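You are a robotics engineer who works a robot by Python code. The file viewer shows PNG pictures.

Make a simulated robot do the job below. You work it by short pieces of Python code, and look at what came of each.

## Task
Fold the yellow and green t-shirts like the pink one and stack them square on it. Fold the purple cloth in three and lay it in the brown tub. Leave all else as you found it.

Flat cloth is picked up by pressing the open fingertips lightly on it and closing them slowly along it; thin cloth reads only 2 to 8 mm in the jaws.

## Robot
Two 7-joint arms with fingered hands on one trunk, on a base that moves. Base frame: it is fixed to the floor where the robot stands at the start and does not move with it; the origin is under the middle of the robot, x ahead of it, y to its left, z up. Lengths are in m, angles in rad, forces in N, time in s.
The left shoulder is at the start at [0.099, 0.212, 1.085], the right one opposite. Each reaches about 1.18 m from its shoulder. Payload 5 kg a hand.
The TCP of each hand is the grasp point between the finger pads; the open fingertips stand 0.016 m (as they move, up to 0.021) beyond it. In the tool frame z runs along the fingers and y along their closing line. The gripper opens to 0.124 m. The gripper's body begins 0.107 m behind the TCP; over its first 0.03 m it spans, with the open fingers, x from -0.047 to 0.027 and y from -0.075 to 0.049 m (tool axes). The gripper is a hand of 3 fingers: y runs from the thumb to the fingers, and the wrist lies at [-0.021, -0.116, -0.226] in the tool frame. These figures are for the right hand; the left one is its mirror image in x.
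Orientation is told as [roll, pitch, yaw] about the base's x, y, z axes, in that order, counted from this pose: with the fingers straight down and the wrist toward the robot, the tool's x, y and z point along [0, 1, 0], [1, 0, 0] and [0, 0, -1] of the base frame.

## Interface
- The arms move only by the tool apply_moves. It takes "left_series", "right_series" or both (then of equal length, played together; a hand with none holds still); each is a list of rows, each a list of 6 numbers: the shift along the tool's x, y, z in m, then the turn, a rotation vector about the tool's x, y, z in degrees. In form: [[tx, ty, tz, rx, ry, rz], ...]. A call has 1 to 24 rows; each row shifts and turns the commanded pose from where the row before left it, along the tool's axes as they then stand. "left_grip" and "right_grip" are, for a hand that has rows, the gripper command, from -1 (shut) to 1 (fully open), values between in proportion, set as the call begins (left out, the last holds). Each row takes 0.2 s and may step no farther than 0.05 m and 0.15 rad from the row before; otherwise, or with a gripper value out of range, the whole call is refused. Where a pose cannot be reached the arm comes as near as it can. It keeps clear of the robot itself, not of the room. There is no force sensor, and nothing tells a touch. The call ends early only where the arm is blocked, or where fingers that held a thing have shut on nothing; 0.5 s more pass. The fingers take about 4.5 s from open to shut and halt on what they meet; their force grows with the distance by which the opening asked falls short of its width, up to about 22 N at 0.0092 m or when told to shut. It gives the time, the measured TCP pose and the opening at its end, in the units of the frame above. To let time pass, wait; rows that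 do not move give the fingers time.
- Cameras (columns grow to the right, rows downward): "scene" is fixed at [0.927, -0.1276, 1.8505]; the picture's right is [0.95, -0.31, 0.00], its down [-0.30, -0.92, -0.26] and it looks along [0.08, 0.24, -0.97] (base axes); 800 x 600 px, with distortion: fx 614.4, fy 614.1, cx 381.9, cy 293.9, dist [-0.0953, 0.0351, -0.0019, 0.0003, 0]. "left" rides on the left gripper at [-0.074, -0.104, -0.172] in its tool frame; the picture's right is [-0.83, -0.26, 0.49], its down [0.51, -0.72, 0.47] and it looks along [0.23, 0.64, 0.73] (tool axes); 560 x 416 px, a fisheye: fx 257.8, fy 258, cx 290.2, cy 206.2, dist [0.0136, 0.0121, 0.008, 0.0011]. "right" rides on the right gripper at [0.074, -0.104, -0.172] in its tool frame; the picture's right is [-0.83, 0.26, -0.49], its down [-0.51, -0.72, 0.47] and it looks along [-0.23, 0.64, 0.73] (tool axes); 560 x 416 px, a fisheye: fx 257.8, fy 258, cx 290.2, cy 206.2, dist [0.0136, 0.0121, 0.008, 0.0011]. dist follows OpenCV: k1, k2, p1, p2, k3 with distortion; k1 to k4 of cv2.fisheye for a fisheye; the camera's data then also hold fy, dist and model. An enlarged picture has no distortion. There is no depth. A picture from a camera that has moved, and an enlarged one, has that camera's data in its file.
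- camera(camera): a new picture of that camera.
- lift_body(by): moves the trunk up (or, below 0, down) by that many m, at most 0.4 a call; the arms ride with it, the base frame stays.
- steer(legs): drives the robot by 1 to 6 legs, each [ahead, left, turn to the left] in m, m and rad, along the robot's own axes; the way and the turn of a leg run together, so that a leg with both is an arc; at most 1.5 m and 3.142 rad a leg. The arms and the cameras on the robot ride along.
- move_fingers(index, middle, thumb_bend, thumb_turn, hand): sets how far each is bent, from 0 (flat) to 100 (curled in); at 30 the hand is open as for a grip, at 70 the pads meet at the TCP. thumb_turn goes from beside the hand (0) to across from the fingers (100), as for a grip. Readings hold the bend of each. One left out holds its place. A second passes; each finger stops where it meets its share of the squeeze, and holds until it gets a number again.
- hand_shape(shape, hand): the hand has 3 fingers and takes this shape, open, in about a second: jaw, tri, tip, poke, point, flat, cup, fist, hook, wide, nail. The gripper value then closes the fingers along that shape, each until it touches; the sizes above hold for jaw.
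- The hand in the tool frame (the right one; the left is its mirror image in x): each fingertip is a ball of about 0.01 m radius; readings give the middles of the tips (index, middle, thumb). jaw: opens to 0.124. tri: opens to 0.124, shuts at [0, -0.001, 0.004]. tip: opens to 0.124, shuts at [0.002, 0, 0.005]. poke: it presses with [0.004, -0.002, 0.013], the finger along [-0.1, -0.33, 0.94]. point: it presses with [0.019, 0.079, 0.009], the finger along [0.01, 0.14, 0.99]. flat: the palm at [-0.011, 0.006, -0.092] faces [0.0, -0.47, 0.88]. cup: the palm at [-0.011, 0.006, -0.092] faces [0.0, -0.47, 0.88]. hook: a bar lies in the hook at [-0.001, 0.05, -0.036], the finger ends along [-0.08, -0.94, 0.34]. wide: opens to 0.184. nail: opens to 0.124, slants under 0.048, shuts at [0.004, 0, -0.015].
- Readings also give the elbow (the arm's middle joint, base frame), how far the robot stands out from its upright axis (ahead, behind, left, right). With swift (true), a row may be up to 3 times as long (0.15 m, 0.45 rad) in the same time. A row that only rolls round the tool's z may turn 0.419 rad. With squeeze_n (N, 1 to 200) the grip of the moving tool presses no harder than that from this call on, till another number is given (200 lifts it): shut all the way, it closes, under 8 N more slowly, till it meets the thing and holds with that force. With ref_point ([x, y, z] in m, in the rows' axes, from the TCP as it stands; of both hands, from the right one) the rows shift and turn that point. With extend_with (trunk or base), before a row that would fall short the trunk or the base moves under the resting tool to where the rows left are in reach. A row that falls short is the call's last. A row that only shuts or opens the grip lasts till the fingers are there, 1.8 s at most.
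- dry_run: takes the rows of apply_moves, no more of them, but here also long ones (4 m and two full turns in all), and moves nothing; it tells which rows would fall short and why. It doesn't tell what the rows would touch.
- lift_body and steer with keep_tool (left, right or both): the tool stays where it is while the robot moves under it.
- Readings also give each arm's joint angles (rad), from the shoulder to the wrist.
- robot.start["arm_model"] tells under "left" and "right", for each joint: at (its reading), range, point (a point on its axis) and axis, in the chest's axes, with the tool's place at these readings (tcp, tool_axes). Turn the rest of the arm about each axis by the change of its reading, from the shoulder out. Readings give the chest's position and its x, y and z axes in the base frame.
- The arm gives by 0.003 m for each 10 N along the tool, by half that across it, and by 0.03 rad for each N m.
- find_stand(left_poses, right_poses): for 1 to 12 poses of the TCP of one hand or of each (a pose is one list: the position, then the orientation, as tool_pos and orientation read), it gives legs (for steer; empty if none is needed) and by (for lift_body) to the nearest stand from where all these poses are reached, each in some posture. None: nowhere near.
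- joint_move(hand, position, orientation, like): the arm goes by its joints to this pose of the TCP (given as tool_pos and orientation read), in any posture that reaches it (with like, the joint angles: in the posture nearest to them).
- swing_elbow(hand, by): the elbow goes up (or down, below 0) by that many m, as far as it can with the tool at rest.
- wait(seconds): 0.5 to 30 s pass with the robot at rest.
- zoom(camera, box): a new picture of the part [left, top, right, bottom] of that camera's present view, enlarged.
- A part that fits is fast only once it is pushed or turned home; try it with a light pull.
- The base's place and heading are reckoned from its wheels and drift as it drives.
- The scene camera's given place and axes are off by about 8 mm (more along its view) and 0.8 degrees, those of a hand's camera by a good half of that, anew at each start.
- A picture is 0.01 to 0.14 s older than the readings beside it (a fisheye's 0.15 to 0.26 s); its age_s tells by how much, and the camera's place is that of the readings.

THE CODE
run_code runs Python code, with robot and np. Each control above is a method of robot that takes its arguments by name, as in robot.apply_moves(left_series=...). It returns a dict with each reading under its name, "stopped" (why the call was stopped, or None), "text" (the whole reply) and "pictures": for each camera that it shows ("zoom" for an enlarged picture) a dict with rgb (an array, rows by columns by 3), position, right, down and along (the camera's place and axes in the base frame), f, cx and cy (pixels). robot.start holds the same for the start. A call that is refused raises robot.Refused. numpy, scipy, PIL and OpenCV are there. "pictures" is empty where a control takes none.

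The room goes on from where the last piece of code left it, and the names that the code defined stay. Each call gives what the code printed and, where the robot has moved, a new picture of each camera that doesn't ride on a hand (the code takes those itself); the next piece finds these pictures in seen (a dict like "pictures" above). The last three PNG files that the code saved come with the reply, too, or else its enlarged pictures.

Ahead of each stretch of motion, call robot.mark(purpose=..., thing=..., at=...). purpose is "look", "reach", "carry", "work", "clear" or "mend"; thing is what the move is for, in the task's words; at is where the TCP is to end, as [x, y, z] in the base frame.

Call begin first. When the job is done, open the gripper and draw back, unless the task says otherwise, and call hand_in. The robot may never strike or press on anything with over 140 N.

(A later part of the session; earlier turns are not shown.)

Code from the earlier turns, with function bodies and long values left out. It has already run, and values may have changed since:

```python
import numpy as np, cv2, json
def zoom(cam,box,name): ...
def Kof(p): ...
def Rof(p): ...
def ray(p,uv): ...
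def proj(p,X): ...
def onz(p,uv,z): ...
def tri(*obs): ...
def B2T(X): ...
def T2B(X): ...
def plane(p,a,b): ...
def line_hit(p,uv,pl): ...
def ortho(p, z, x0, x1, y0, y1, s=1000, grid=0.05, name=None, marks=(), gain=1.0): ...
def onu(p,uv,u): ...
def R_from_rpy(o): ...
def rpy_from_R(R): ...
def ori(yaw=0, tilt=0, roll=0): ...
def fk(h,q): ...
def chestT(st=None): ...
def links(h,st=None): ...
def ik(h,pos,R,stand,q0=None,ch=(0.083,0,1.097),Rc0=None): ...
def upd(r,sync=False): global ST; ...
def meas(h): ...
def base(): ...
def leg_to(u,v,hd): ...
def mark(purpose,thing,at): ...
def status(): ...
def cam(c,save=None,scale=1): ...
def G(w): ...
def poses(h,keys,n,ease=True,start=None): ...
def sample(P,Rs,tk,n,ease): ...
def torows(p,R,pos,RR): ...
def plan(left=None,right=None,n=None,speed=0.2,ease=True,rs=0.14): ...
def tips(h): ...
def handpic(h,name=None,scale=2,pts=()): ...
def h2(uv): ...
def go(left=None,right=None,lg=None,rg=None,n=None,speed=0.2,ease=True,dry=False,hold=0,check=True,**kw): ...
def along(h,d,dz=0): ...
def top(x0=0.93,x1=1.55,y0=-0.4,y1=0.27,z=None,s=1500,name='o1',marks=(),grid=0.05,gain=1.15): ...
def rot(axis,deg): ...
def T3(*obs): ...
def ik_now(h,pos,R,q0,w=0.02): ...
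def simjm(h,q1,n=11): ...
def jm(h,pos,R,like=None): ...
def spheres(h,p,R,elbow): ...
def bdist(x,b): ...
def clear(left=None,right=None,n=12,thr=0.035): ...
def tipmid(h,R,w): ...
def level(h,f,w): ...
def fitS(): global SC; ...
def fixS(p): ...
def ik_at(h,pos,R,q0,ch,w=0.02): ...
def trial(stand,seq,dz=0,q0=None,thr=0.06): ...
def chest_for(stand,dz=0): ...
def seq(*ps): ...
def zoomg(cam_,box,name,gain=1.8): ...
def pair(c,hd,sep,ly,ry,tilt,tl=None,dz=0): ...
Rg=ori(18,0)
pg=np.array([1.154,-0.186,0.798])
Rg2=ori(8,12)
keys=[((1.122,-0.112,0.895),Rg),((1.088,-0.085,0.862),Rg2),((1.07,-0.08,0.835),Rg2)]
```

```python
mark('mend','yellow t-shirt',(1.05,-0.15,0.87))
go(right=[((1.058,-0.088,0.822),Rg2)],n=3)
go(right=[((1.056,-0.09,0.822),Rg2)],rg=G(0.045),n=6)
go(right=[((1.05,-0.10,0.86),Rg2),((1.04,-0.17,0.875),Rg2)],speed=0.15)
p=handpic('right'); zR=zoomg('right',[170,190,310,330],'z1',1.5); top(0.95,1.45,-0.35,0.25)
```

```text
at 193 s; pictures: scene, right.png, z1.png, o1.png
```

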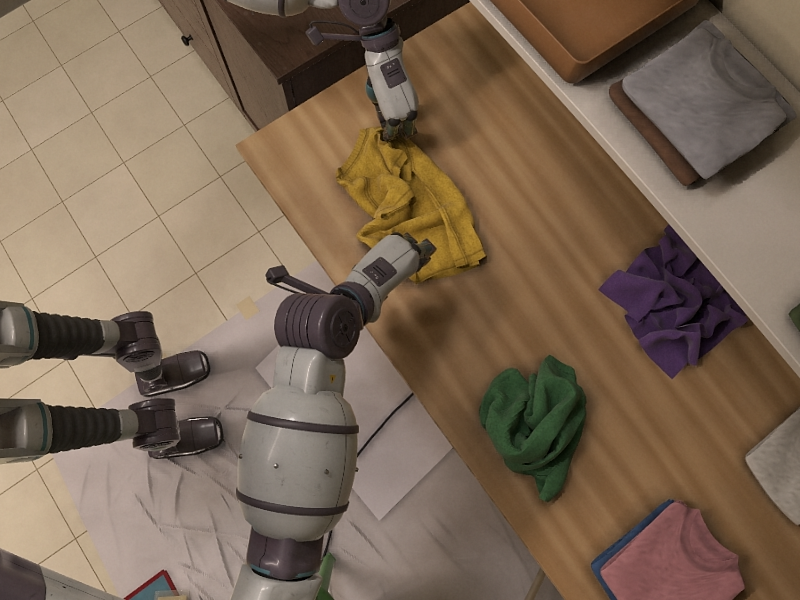

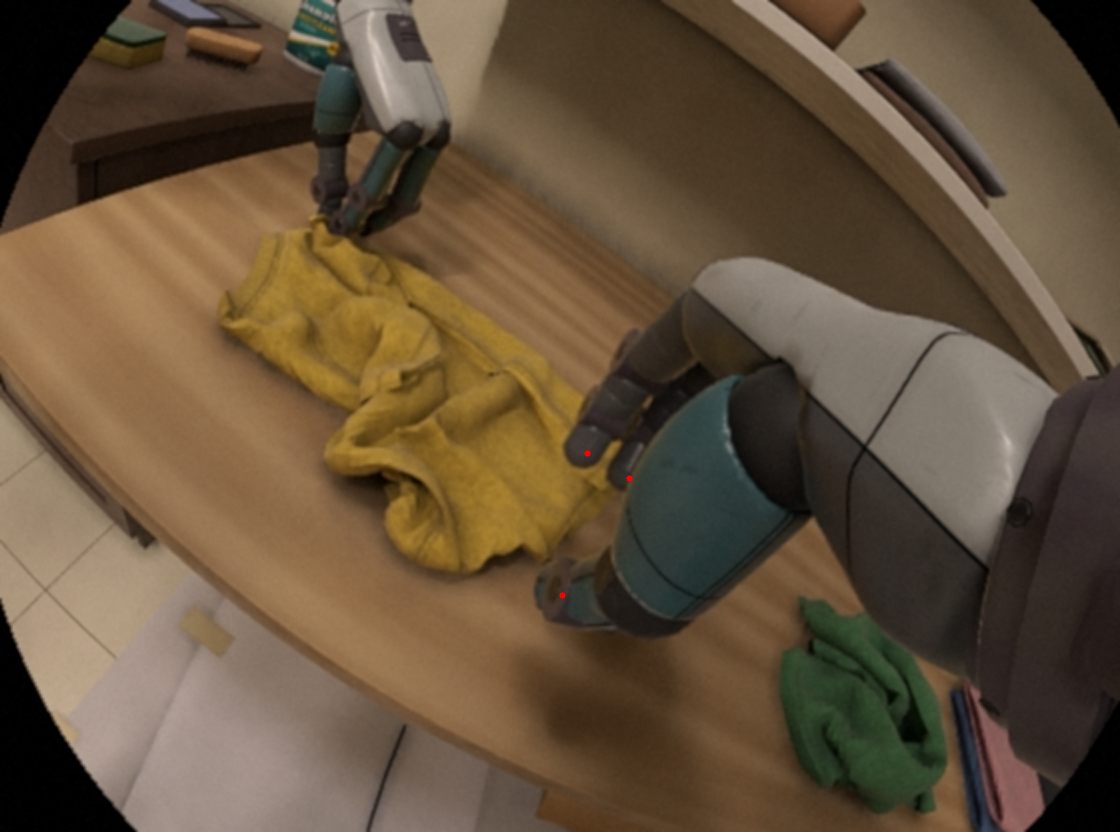

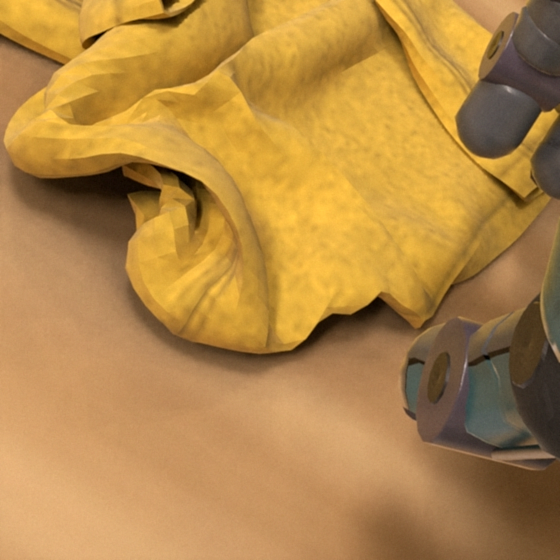

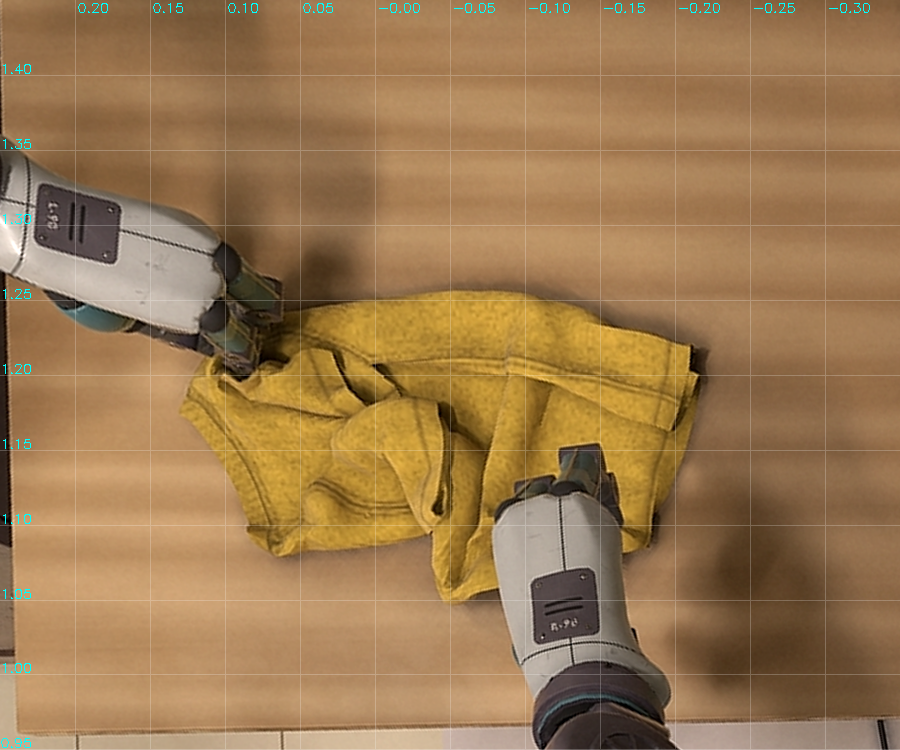

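```python
pL=handpic('left'); zL=zoomg('left',[300,110,430,240],'z1',1.3)
ortho(pL,0.785,1.03,1.26,-0.05,0.18,s=3000,name='o2',gain=1.3,grid=0.02)
```

```text
at 193 s; pictures: left.png, z1.png, o2.png
```

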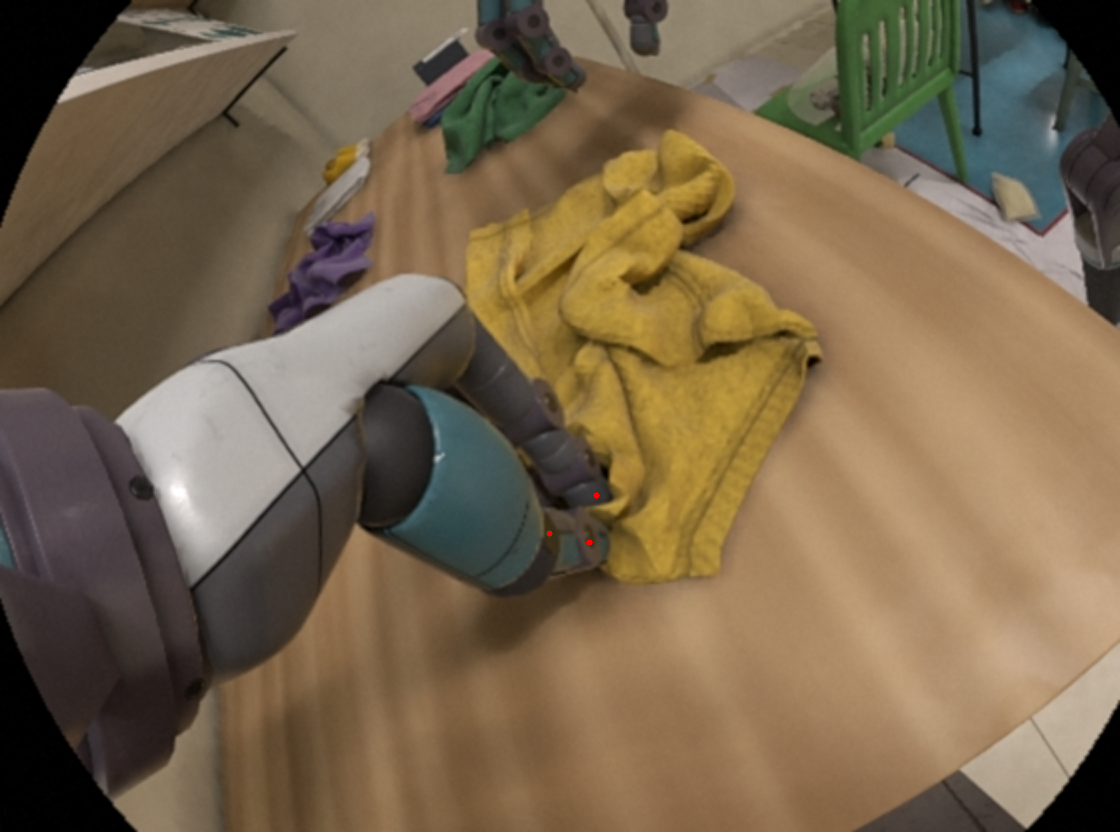

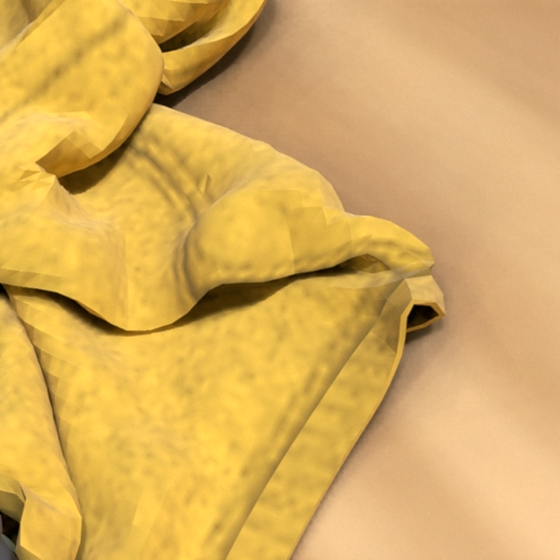

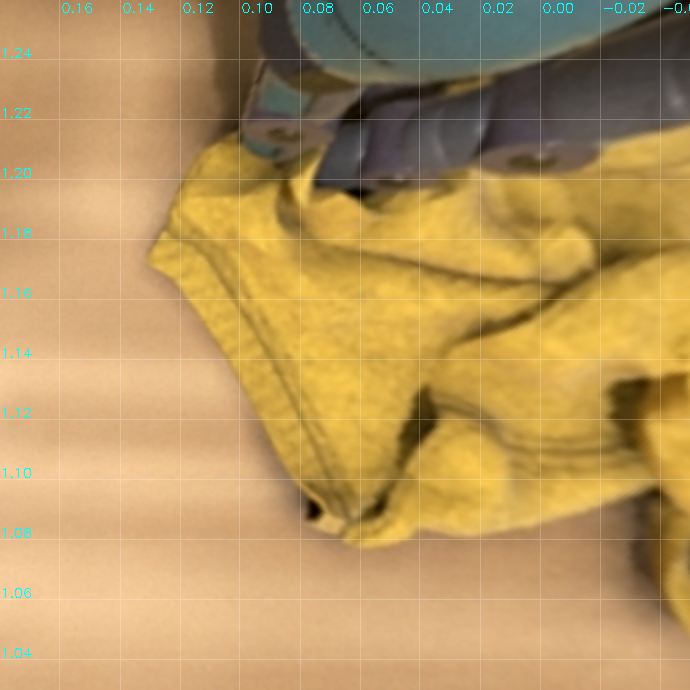

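```python
for yaw in (-40,-48):
    Rs=ori(yaw,5)
    keys=[((1.07,-0.06,0.875),ori(-15,8)),((1.099,0.036,0.845),Rs),((1.10,0.036,0.80),Rs)]
    clear(None,keys,thr=0.05); go(right=keys,dry=True)
```

```text
left end q [ 1.18  0.9  -1.1   1.44  1.71 -1.01 -1.04] elbow [0.92 0.49 1.12]
right end q [ 0.96  0.02 -1.2   1.61 -0.14 -1.78  1.45] elbow [ 0.71 -0.23  0.94]
clear N 12 {('LR', 'knuckle', 'knuckle'): (0.041, 11), ('LR', 'cam', 'cam'): (0.049, 10)}
N 10 ['every row is in reach']
left end q [ 1.18  0.9  -1.1   1.44  1.71 -1.01 -1.04] elbow [0.92 0.49 1.12]
right end q [ 0.95 -0.02 -1.17  1.56 -0.18 -1.86  1.53] elbow [ 0.71 -0.21  0.94]
clear N 12 {('LR', 'cam', 'cam'): (0.03, 10), ('LR', 'knuckle', 'knuckle'): (0.045, 11)}
N 11 ['every row is in reach']
at 193 s; pictures: scene
```

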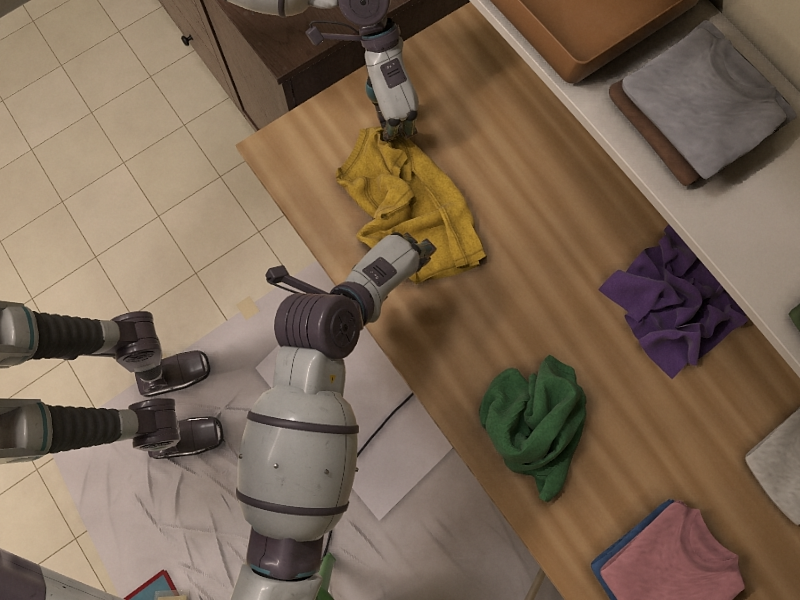

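```python
Rs=ori(-45,3)
mark('mend','yellow t-shirt',(1.10,0.036,0.80))
keys=[((1.07,-0.06,0.875),ori(-18,8)),((1.10,0.034,0.838),Rs)]
go(right=keys,rg=G(0.04))
print(tips('right').round(3))
pR=handpic('right'); zL=zoomg('left',[300,90,450,240],'z1',1.3)
ortho(pR,0.79,1.03,1.26,-0.05,0.18,s=3000,name='o2',gain=1.3,grid=0.02,marks=tips('right'))
```

```text
[[1.125 0.02  0.835]
 [1.11  0.002 0.835]
 [1.077 0.056 0.834]]
at 196 s; pictures: scene, right.png, z1.png, o2.png
```

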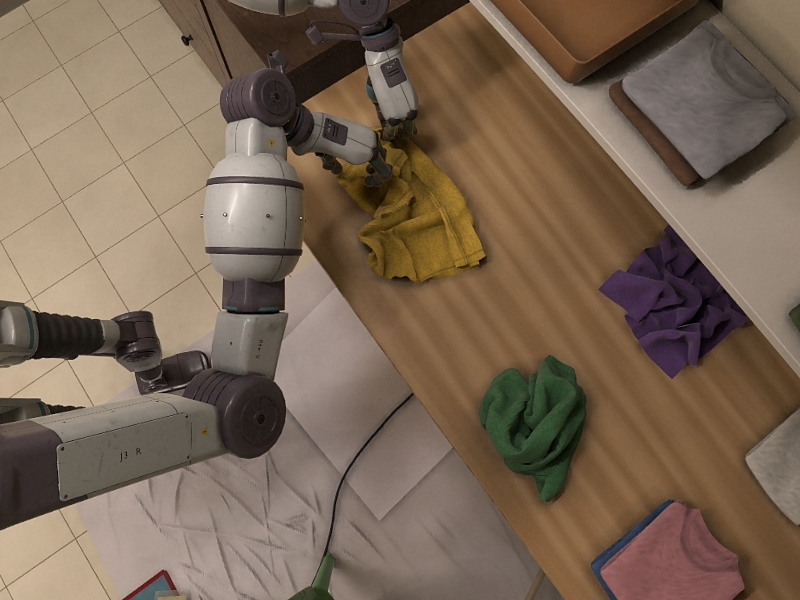

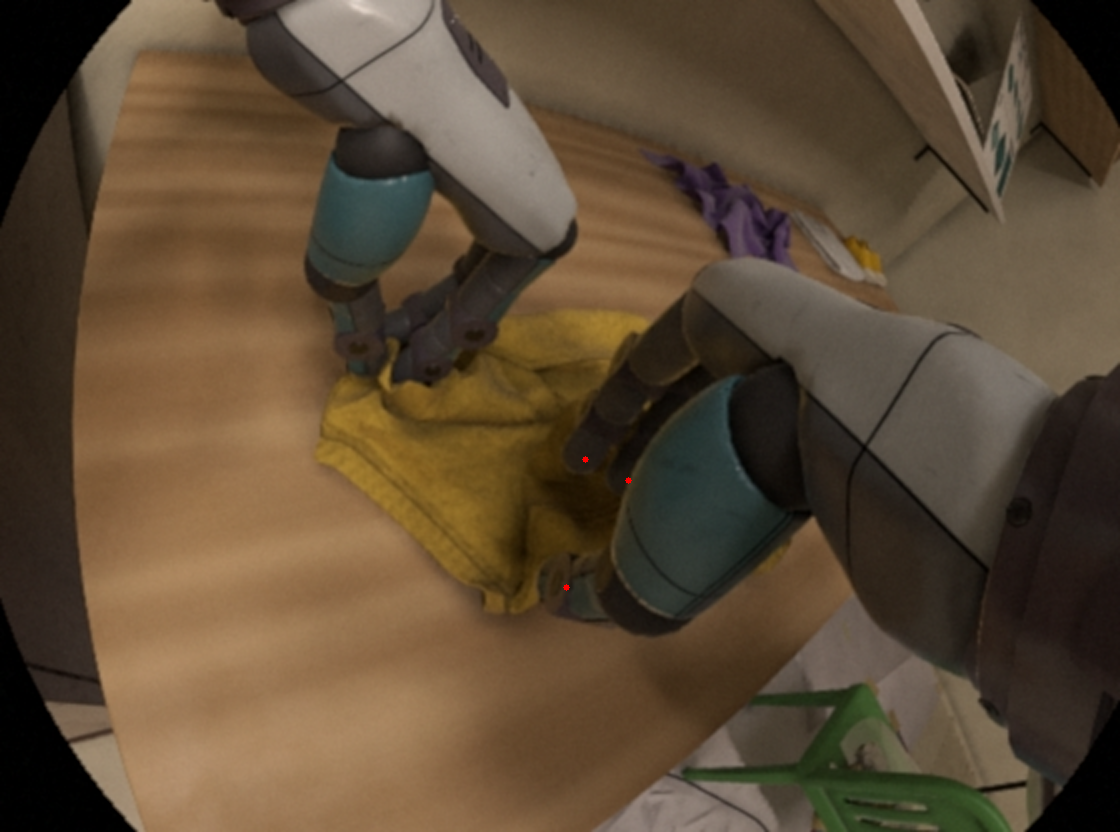

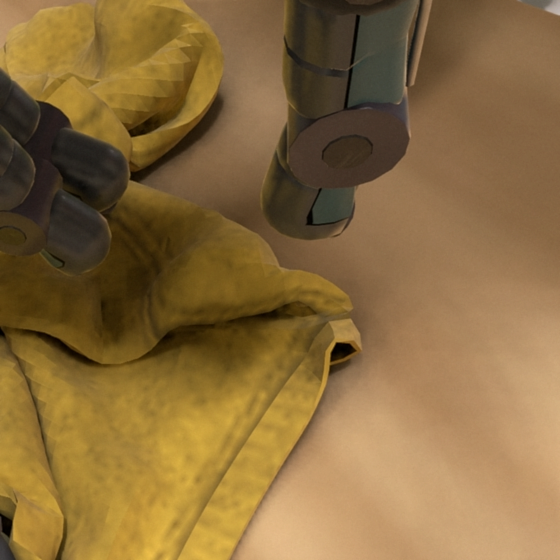

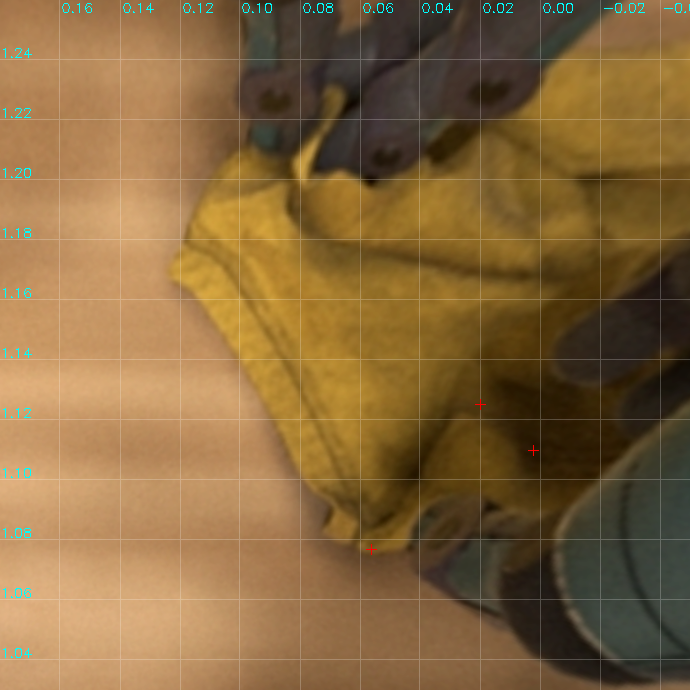

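```python
Rs=ori(-49,8)
pg=np.array([1.113,0.035,0.7995])
clear(None,[(pg,Rs)],thr=0.04)
go(right=[((1.112,0.036,0.82),Rs),(pg,Rs)],n=5)
print(tips('right').round(4))
go(right=[(pg+[0,0,-0.001],Rs)],rg=-1,n=7,hold=2)
print(tips('right').round(4))
go(right=[((1.10,0.045,0.822),Rs),((1.075,0.07,0.835),ori(-45,6))],speed=0.1)
pR=handpic('right'); zL=zoomg('left',[280,100,480,320],'z1',1.3)
```

```text
left end q [ 1.19  0.9  -1.1   1.45  1.71 -1.01 -1.04] elbow [0.92 0.49 1.12]
right end q [ 0.98 -0.04 -1.2   1.52 -0.21 -1.86  1.56] elbow [ 0.72 -0.2   0.95]
clear N 12 {('LR', 'cam', 'cam'): (0.023, 11), ('LR', 'knuckle', 'knuckle'): (0.036, 11)}
[[1.1376 0.0186 0.7993]
 [1.1209 0.0019 0.7998]
 [1.0918 0.0578 0.7929]]
[[1.1162 0.0375 0.7966]
 [1.1016 0.0211 0.7949]
 [1.1032 0.0418 0.7939]]
at 203 s; pictures: scene, right.png, z1.png
```

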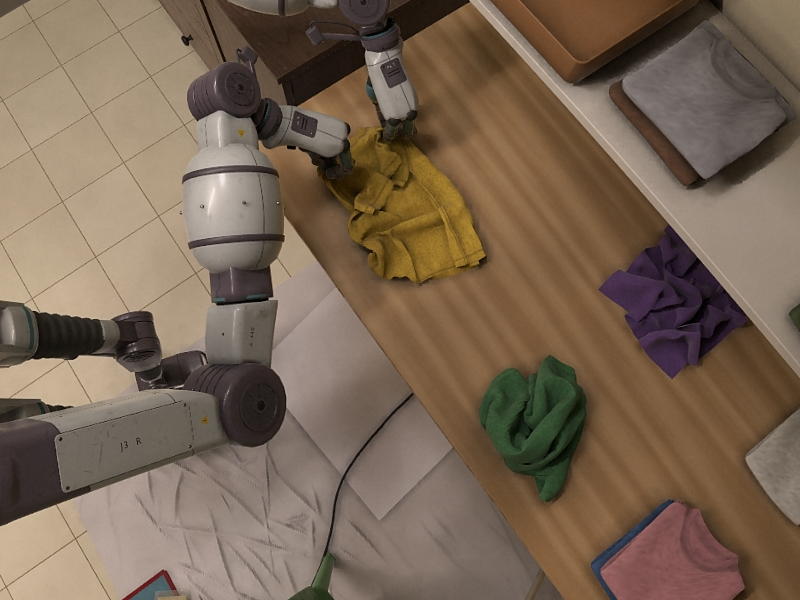

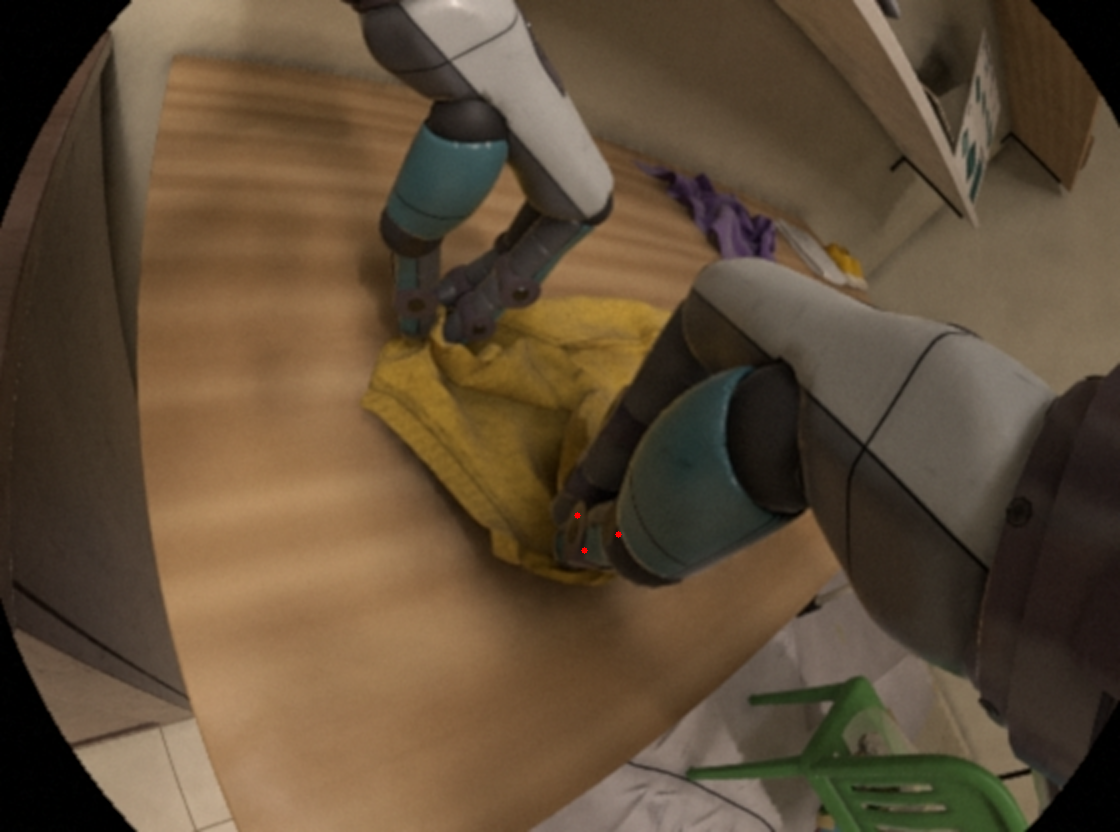

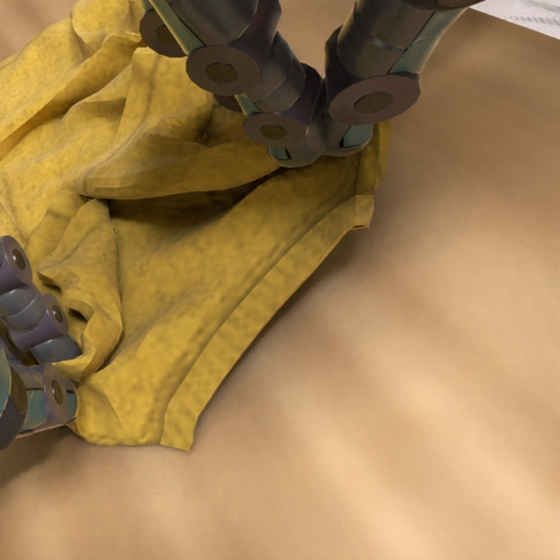

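```python
ks=[pair((1.14,0.07,0.87),-88,0.175,-95,-45,8,tl=5),
    pair((1.135,-0.02,1.02),-85,0.192,-92,-48,18),
    pair((1.13,-0.14,1.15),-85,0.195,-88,-50,26),
    pair((1.13,-0.19,1.215),-85,0.195,-88,-50,30)]
kl,kr=seq(*ks); print([k[0].round(3) for k in kl],[k[0].round(3) for k in kr])
clear(kl,kr,thr=0.05); go(kl,kr,dry=True)
```

```text
[array([1.227, 0.073, 0.87 ]), array([ 1.231, -0.012,  1.02 ]), array([ 1.227, -0.132,  1.15 ]), array([ 1.227, -0.182,  1.215])] [array([1.053, 0.067, 0.87 ]), array([ 1.039, -0.028,  1.02 ]), array([ 1.033, -0.148,  1.15 ]), array([ 1.033, -0.198,  1.215])]
left end q [ 1.54  0.67 -0.94  1.54  1.82 -0.91 -0.57] elbow [1.01 0.38 1.2 ]
right end q [ 0.96 -0.13 -0.58  2.23 -0.87 -1.99  0.42] elbow [ 0.73 -0.17  0.95]
clear N 15 {('left', 'wrist', 'shelf'): (0.02, 3), ('left', 'wrist', 'tub'): (0.026, 3), ('left', 'w7', 'shelf'): (0.04, 4), ('left', 'w7', 'tub'): (0.047, 5), ('left', 'palm', 'shelf'): (0.05, 6)}
N 15 ['every row is in reach']
at 206 s; pictures: scene
```

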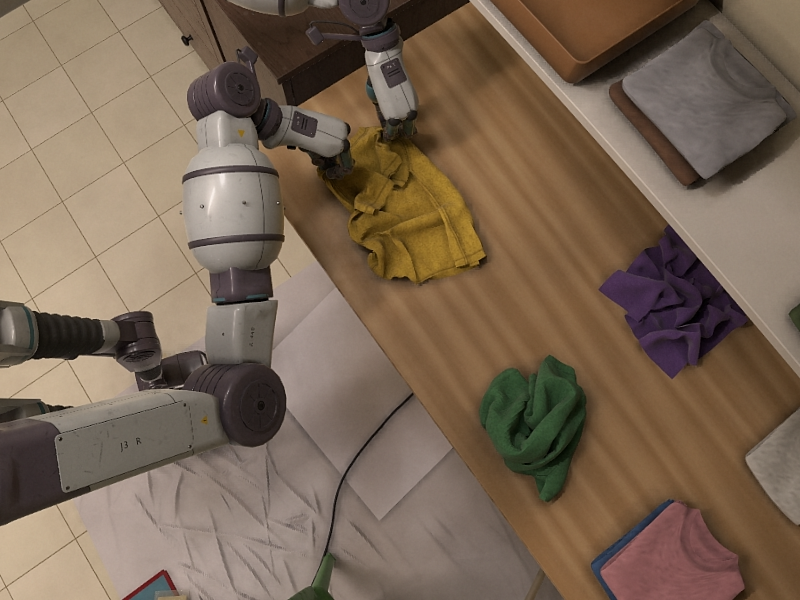

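```python
ks=[pair((1.133,0.07,0.87),-88,0.175,-90,-43,8,tl=5),
    pair((1.12,-0.02,1.02),-85,0.192,-86,-40,18),
    pair((1.125,-0.14,1.15),-85,0.195,-85,-38,24),
    pair((1.13,-0.19,1.215),-85,0.195,-85,-38,26)]
kl,kr=seq(*ks); clear(kl,kr,thr=0.04)
mark('mend','yellow t-shirt',kr[-1][0])
go(kl,kr,speed=0.2,hold=2)
status(); pR=handpic('right'); pL=handpic('left')
```

```text
left end q [ 1.58  0.67 -0.97  1.56  1.72 -0.93 -0.44] elbow [1.01 0.38 1.21]
right end q [ 0.96 -0.11 -0.49  2.29 -0.61 -1.99  0.34] elbow [ 0.73 -0.19  0.95]
clear N 15 {('left', 'wrist', 'shelf'): (0.039, 1)}
t 209.9 base [  0.449   0.064 -20.054] chest [0.4749 0.055  1.3242]
left tcp [ 1.2256 -0.1804  1.2161] err [-0.0015  0.0011  0.0011] rot err [ 0.004  0.003 -0.004] w 0.0 elbow [1.01 0.38 1.21] q [ 1.57  0.67 -0.96  1.56  1.72 -0.94 -0.44] bend [69.0, 72.0, 70.0, 100.0]
right tcp [ 1.0329 -0.1978  1.2153] err [0.     0.0007 0.0003] rot err [0.001 0.001 0.009] w 0.0 elbow [ 0.73 -0.21  0.96] q [ 0.98 -0.08 -0.5   2.3  -0.56 -2.01  0.37] bend [71.0, 71.0, 70.0, 100.0]
at 211 s; pictures: scene, right.png, left.png
```

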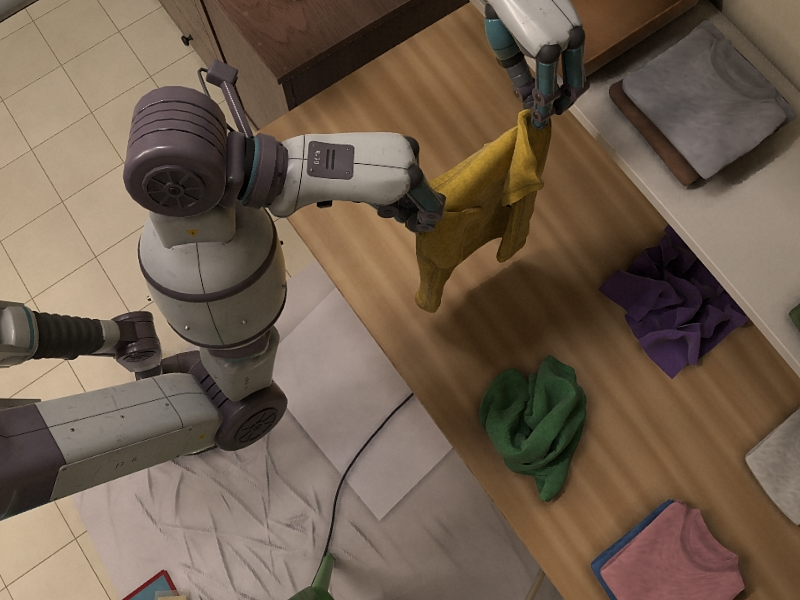

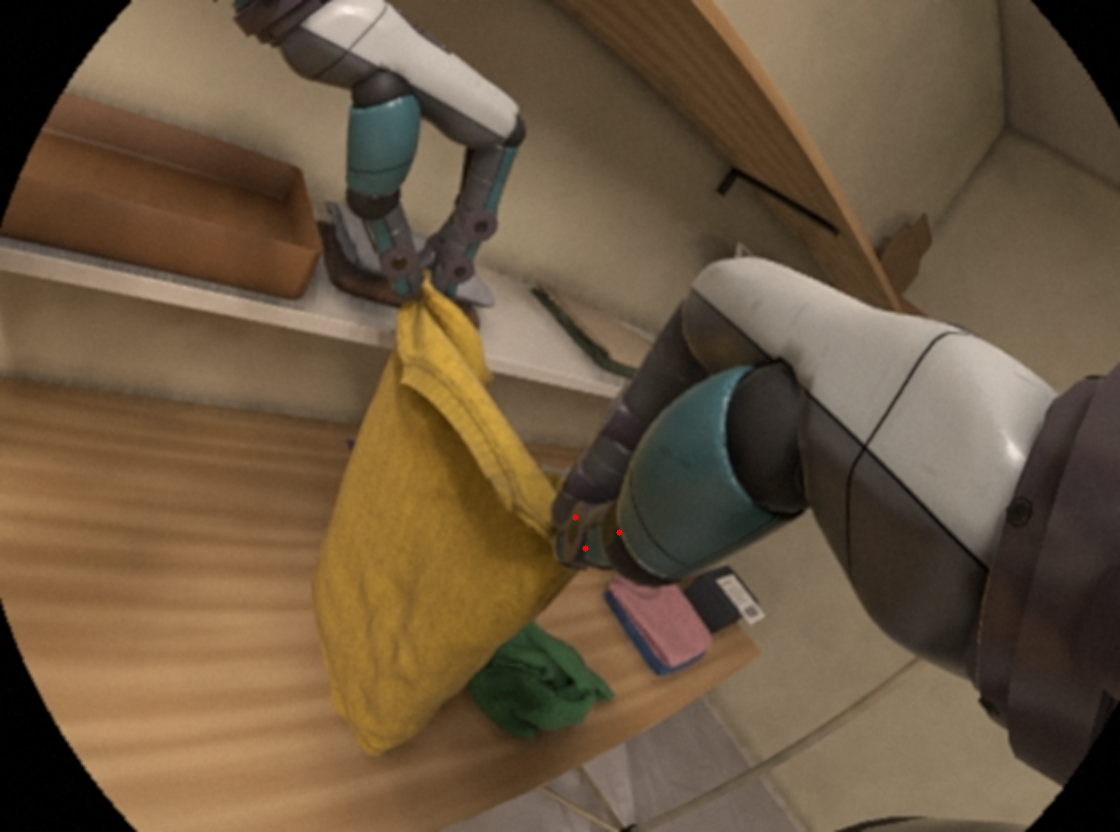

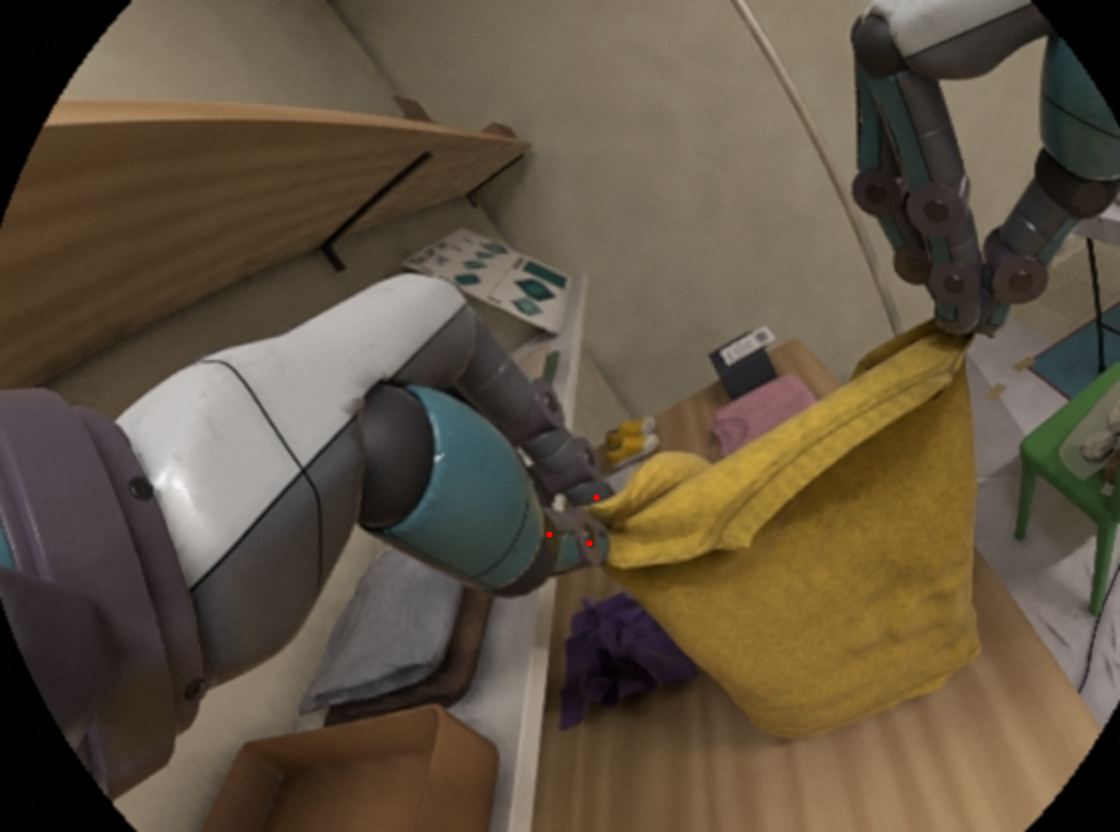

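```python
zS=zoomg('scene',[370,100,650,320],'z1',1.4); zL=zoomg('left',[280,140,520,380],'z2',1.3)
```

```text
at 211 s; pictures: z1.png, z2.png
```

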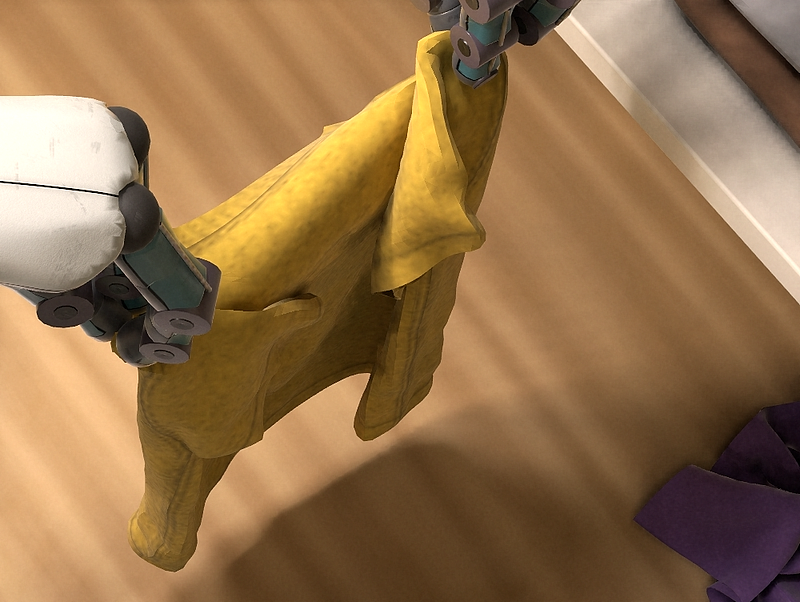

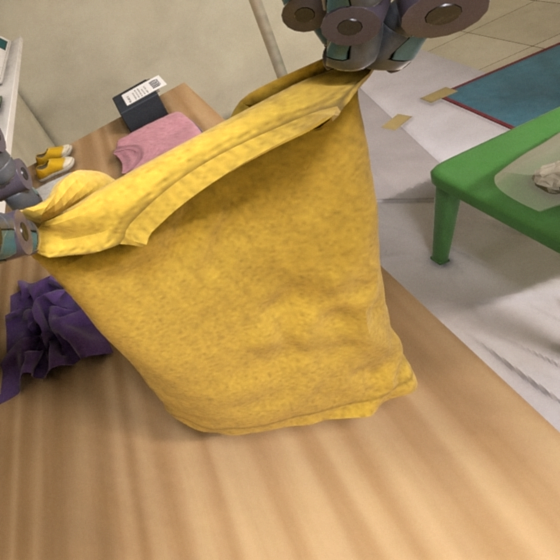

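```python
zSf=fixS(zS)
print(T3((zSf,(132,520)),(zL,(415,385))))
for z in (0.80,0.82,0.84,0.86):
    print(z,'scene',B2T(onz(zSf,[(132,520),(175,570),(365,438),(435,385),(365,372),(270,420)],z)).round(3)[:,:2].tolist())
    print('   left',B2T(onz(zL,[(415,385),(378,412),(300,425),(205,432)],z)).round(3)[:,:2].tolist())
    print('   right',B2T(onz(pR,h2([(372,755),(335,705),(318,600),(420,730)]),z)).round(3)[:,:2].tolist())
```

```text
(array([ 1.0538, -0.208 ,  0.8716]), [0.001, 0.001])
0.8 scene [[1.069, -0.194], [1.073, -0.236], [1.227, -0.234], [1.287, -0.231], [1.255, -0.198], [1.183, -0.189]]
   left [[1.039, -0.237], [1.081, -0.223], [1.151, -0.226], [1.245, -0.239]]
   right [[1.057, -0.245], [1.117, -0.225], [1.246, -0.241], [1.071, -0.308]]
0.82 scene [[1.065, -0.198], [1.069, -0.24], [1.22, -0.238], [1.279, -0.235], [1.247, -0.202], [1.177, -0.194]]
   left [[1.043, -0.229], [1.083, -0.215], [1.15, -0.218], [1.241, -0.23]]
   right [[1.053, -0.237], [1.111, -0.217], [1.234, -0.233], [1.066, -0.297]]
0.84 scene [[1.061, -0.202], [1.064, -0.243], [1.212, -0.241], [1.271, -0.238], [1.239, -0.206], [1.17, -0.198]]
   left [[1.047, -0.221], [1.086, -0.208], [1.15, -0.21], [1.237, -0.222]]
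   right [[1.049, -0.229], [1.104, -0.21], [1.223, -0.225], [1.061, -0.287]]
0.86 scene [[1.057, -0.206], [1.06, -0.246], [1.205, -0.244], [1.262, -0.241], [1.232, -0.21], [1.164, -0.202]]
   left [[1.051, -0.212], [1.088, -0.2], [1.149, -0.203], [1.233, -0.214]]
   right [[1.044, -0.221], [1.098, -0.203], [1.211, -0.218], [1.057, -0.277]]
at 211 s; pictures: none, as the robot has not moved
```

```python
ks=[pair((1.135,-0.23,1.145),-86,0.195,-85,-38,24,dz=0.01),
    pair((1.13,-0.17,1.085),-87,0.195,-85,-39,22,dz=0.01),
    pair((1.122,-0.03,0.965),-88,0.195,-86,-41,20,dz=0.005),
    pair((1.122,0.085,0.865),-90,0.19,-88,-43,18)]
kl,kr=seq(*ks); clear(kl,kr,thr=0.04)
mark('mend','yellow t-shirt',kr[-1][0])
go(kl,kr,speed=0.14)
status(); pR=handpic('right'); pL=handpic('left'); top(0.95,1.45,-0.35,0.25)
```

```text
left end q [ 1.03  0.97 -0.89  1.5   1.99 -0.89 -1.17] elbow [0.89 0.54 1.11]
right end q [ 0.49 -0.23 -0.97  1.78 -0.94 -1.72  1.07] elbow [ 0.56 -0.05  0.87]
clear N 14 {}
t 215.4 base [  0.449   0.064 -20.054] chest [0.4749 0.0548 1.324 ]
left tcp [1.2153 0.086  0.8647] err [-0.0017  0.001  -0.0003] rot err [-0.005 -0.    -0.001] w 0.0 elbow [0.88 0.54 1.11] q [ 1.02  0.98 -0.88  1.51  2.   -0.88 -1.17] bend [69.0, 72.0, 70.0, 100.0]
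right tcp [1.0256 0.0849 0.865 ] err [-0.0014 -0.0001  0.    ] rot err [-0.004 -0.     0.004] w 0.0 elbow [ 0.68 -0.18  0.91] q [ 0.86 -0.05 -1.29  1.78 -0.52 -2.01  1.41] bend [71.0, 71.0, 70.0, 100.0]
at 215 s; pictures: scene, right.png, left.png, o1.png
```

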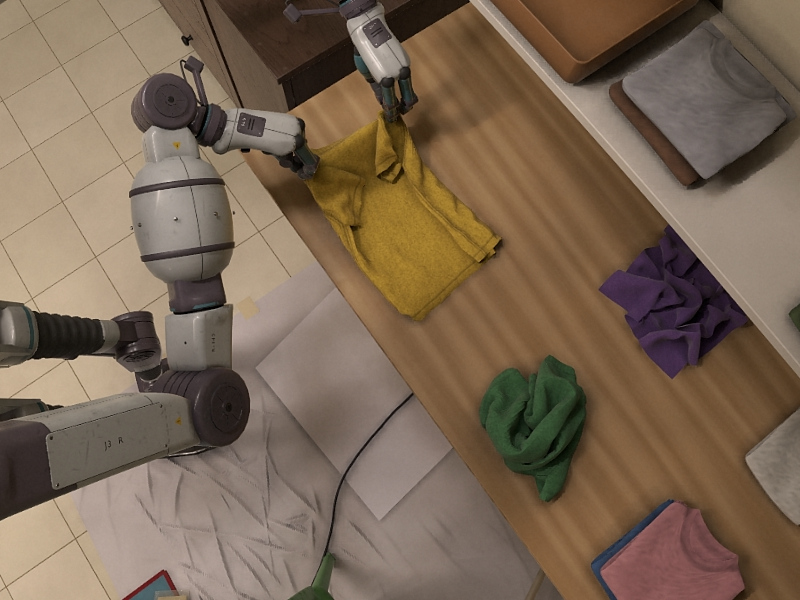

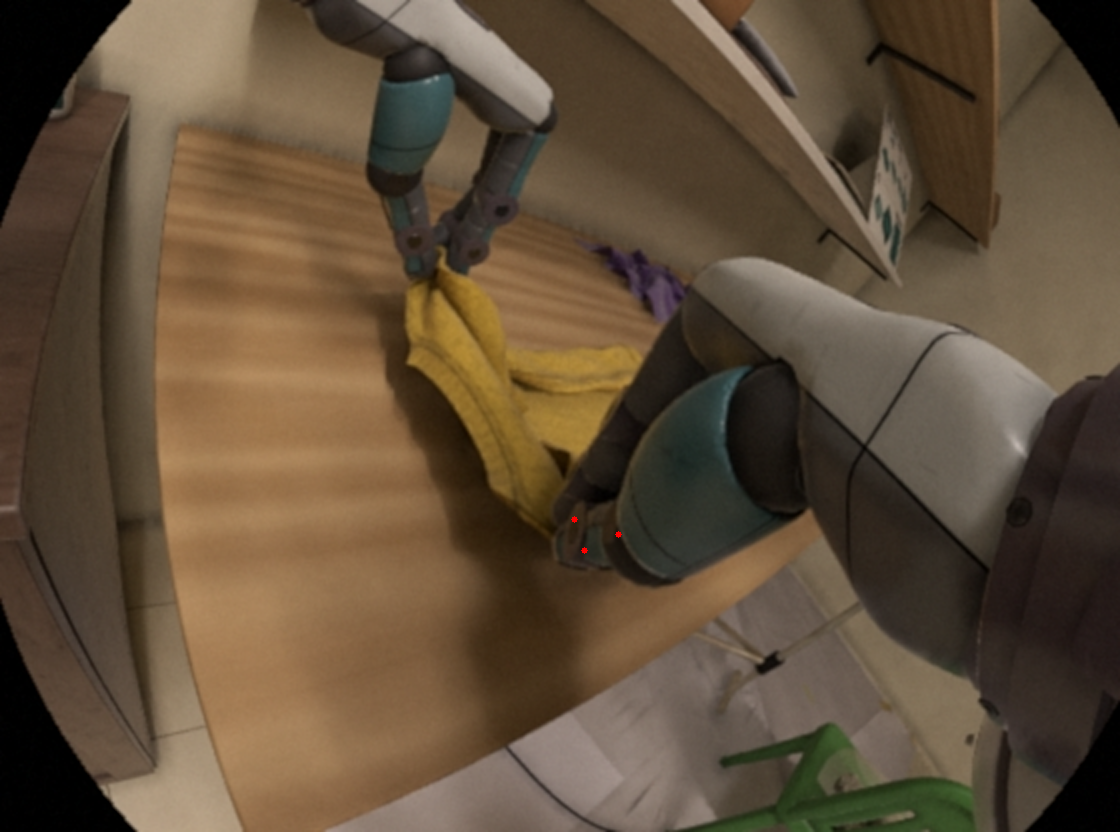

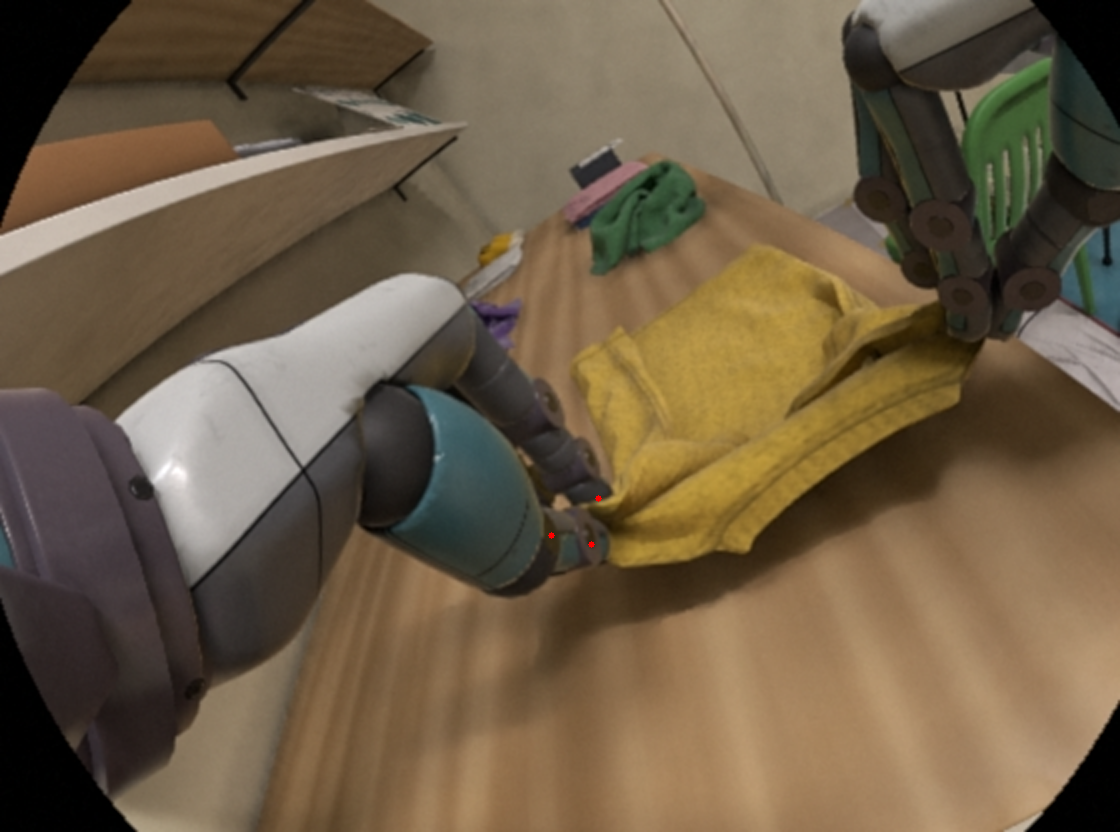

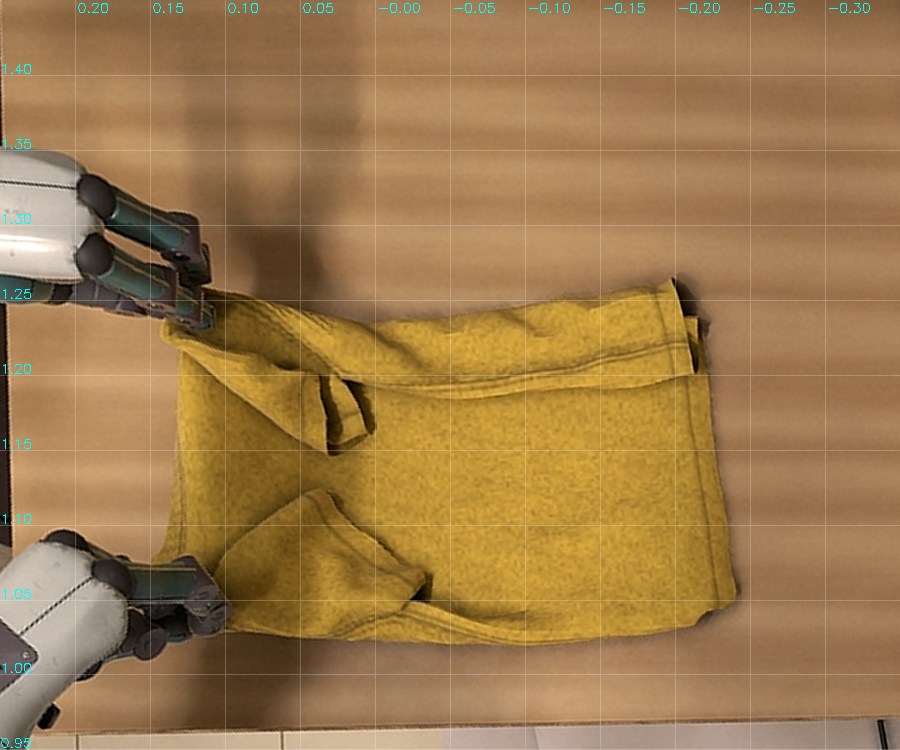

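```python
ks=[pair((1.132,0.122,0.835),-90,0.19,-88,-43,16),
    pair((1.138,0.116,0.807),-90,0.187,-88,-42,12)]
kl,kr=seq(*ks); clear(kl,kr,thr=0.04)
go(kl,kr,speed=0.08)
pR=handpic('right'); pL=handpic('left'); top(0.95,1.45,-0.35,0.25)
```

```text
left end q [ 1.04  0.94 -0.93  1.39  1.93 -0.92 -1.21] elbow [0.89 0.52 1.1 ]
right end q [ 0.79 -0.12 -1.22  1.63 -0.49 -1.87  1.42] elbow [ 0.66 -0.14  0.9 ]
clear N 12 {}
at 217 s; pictures: scene, right.png, left.png, o1.png
```

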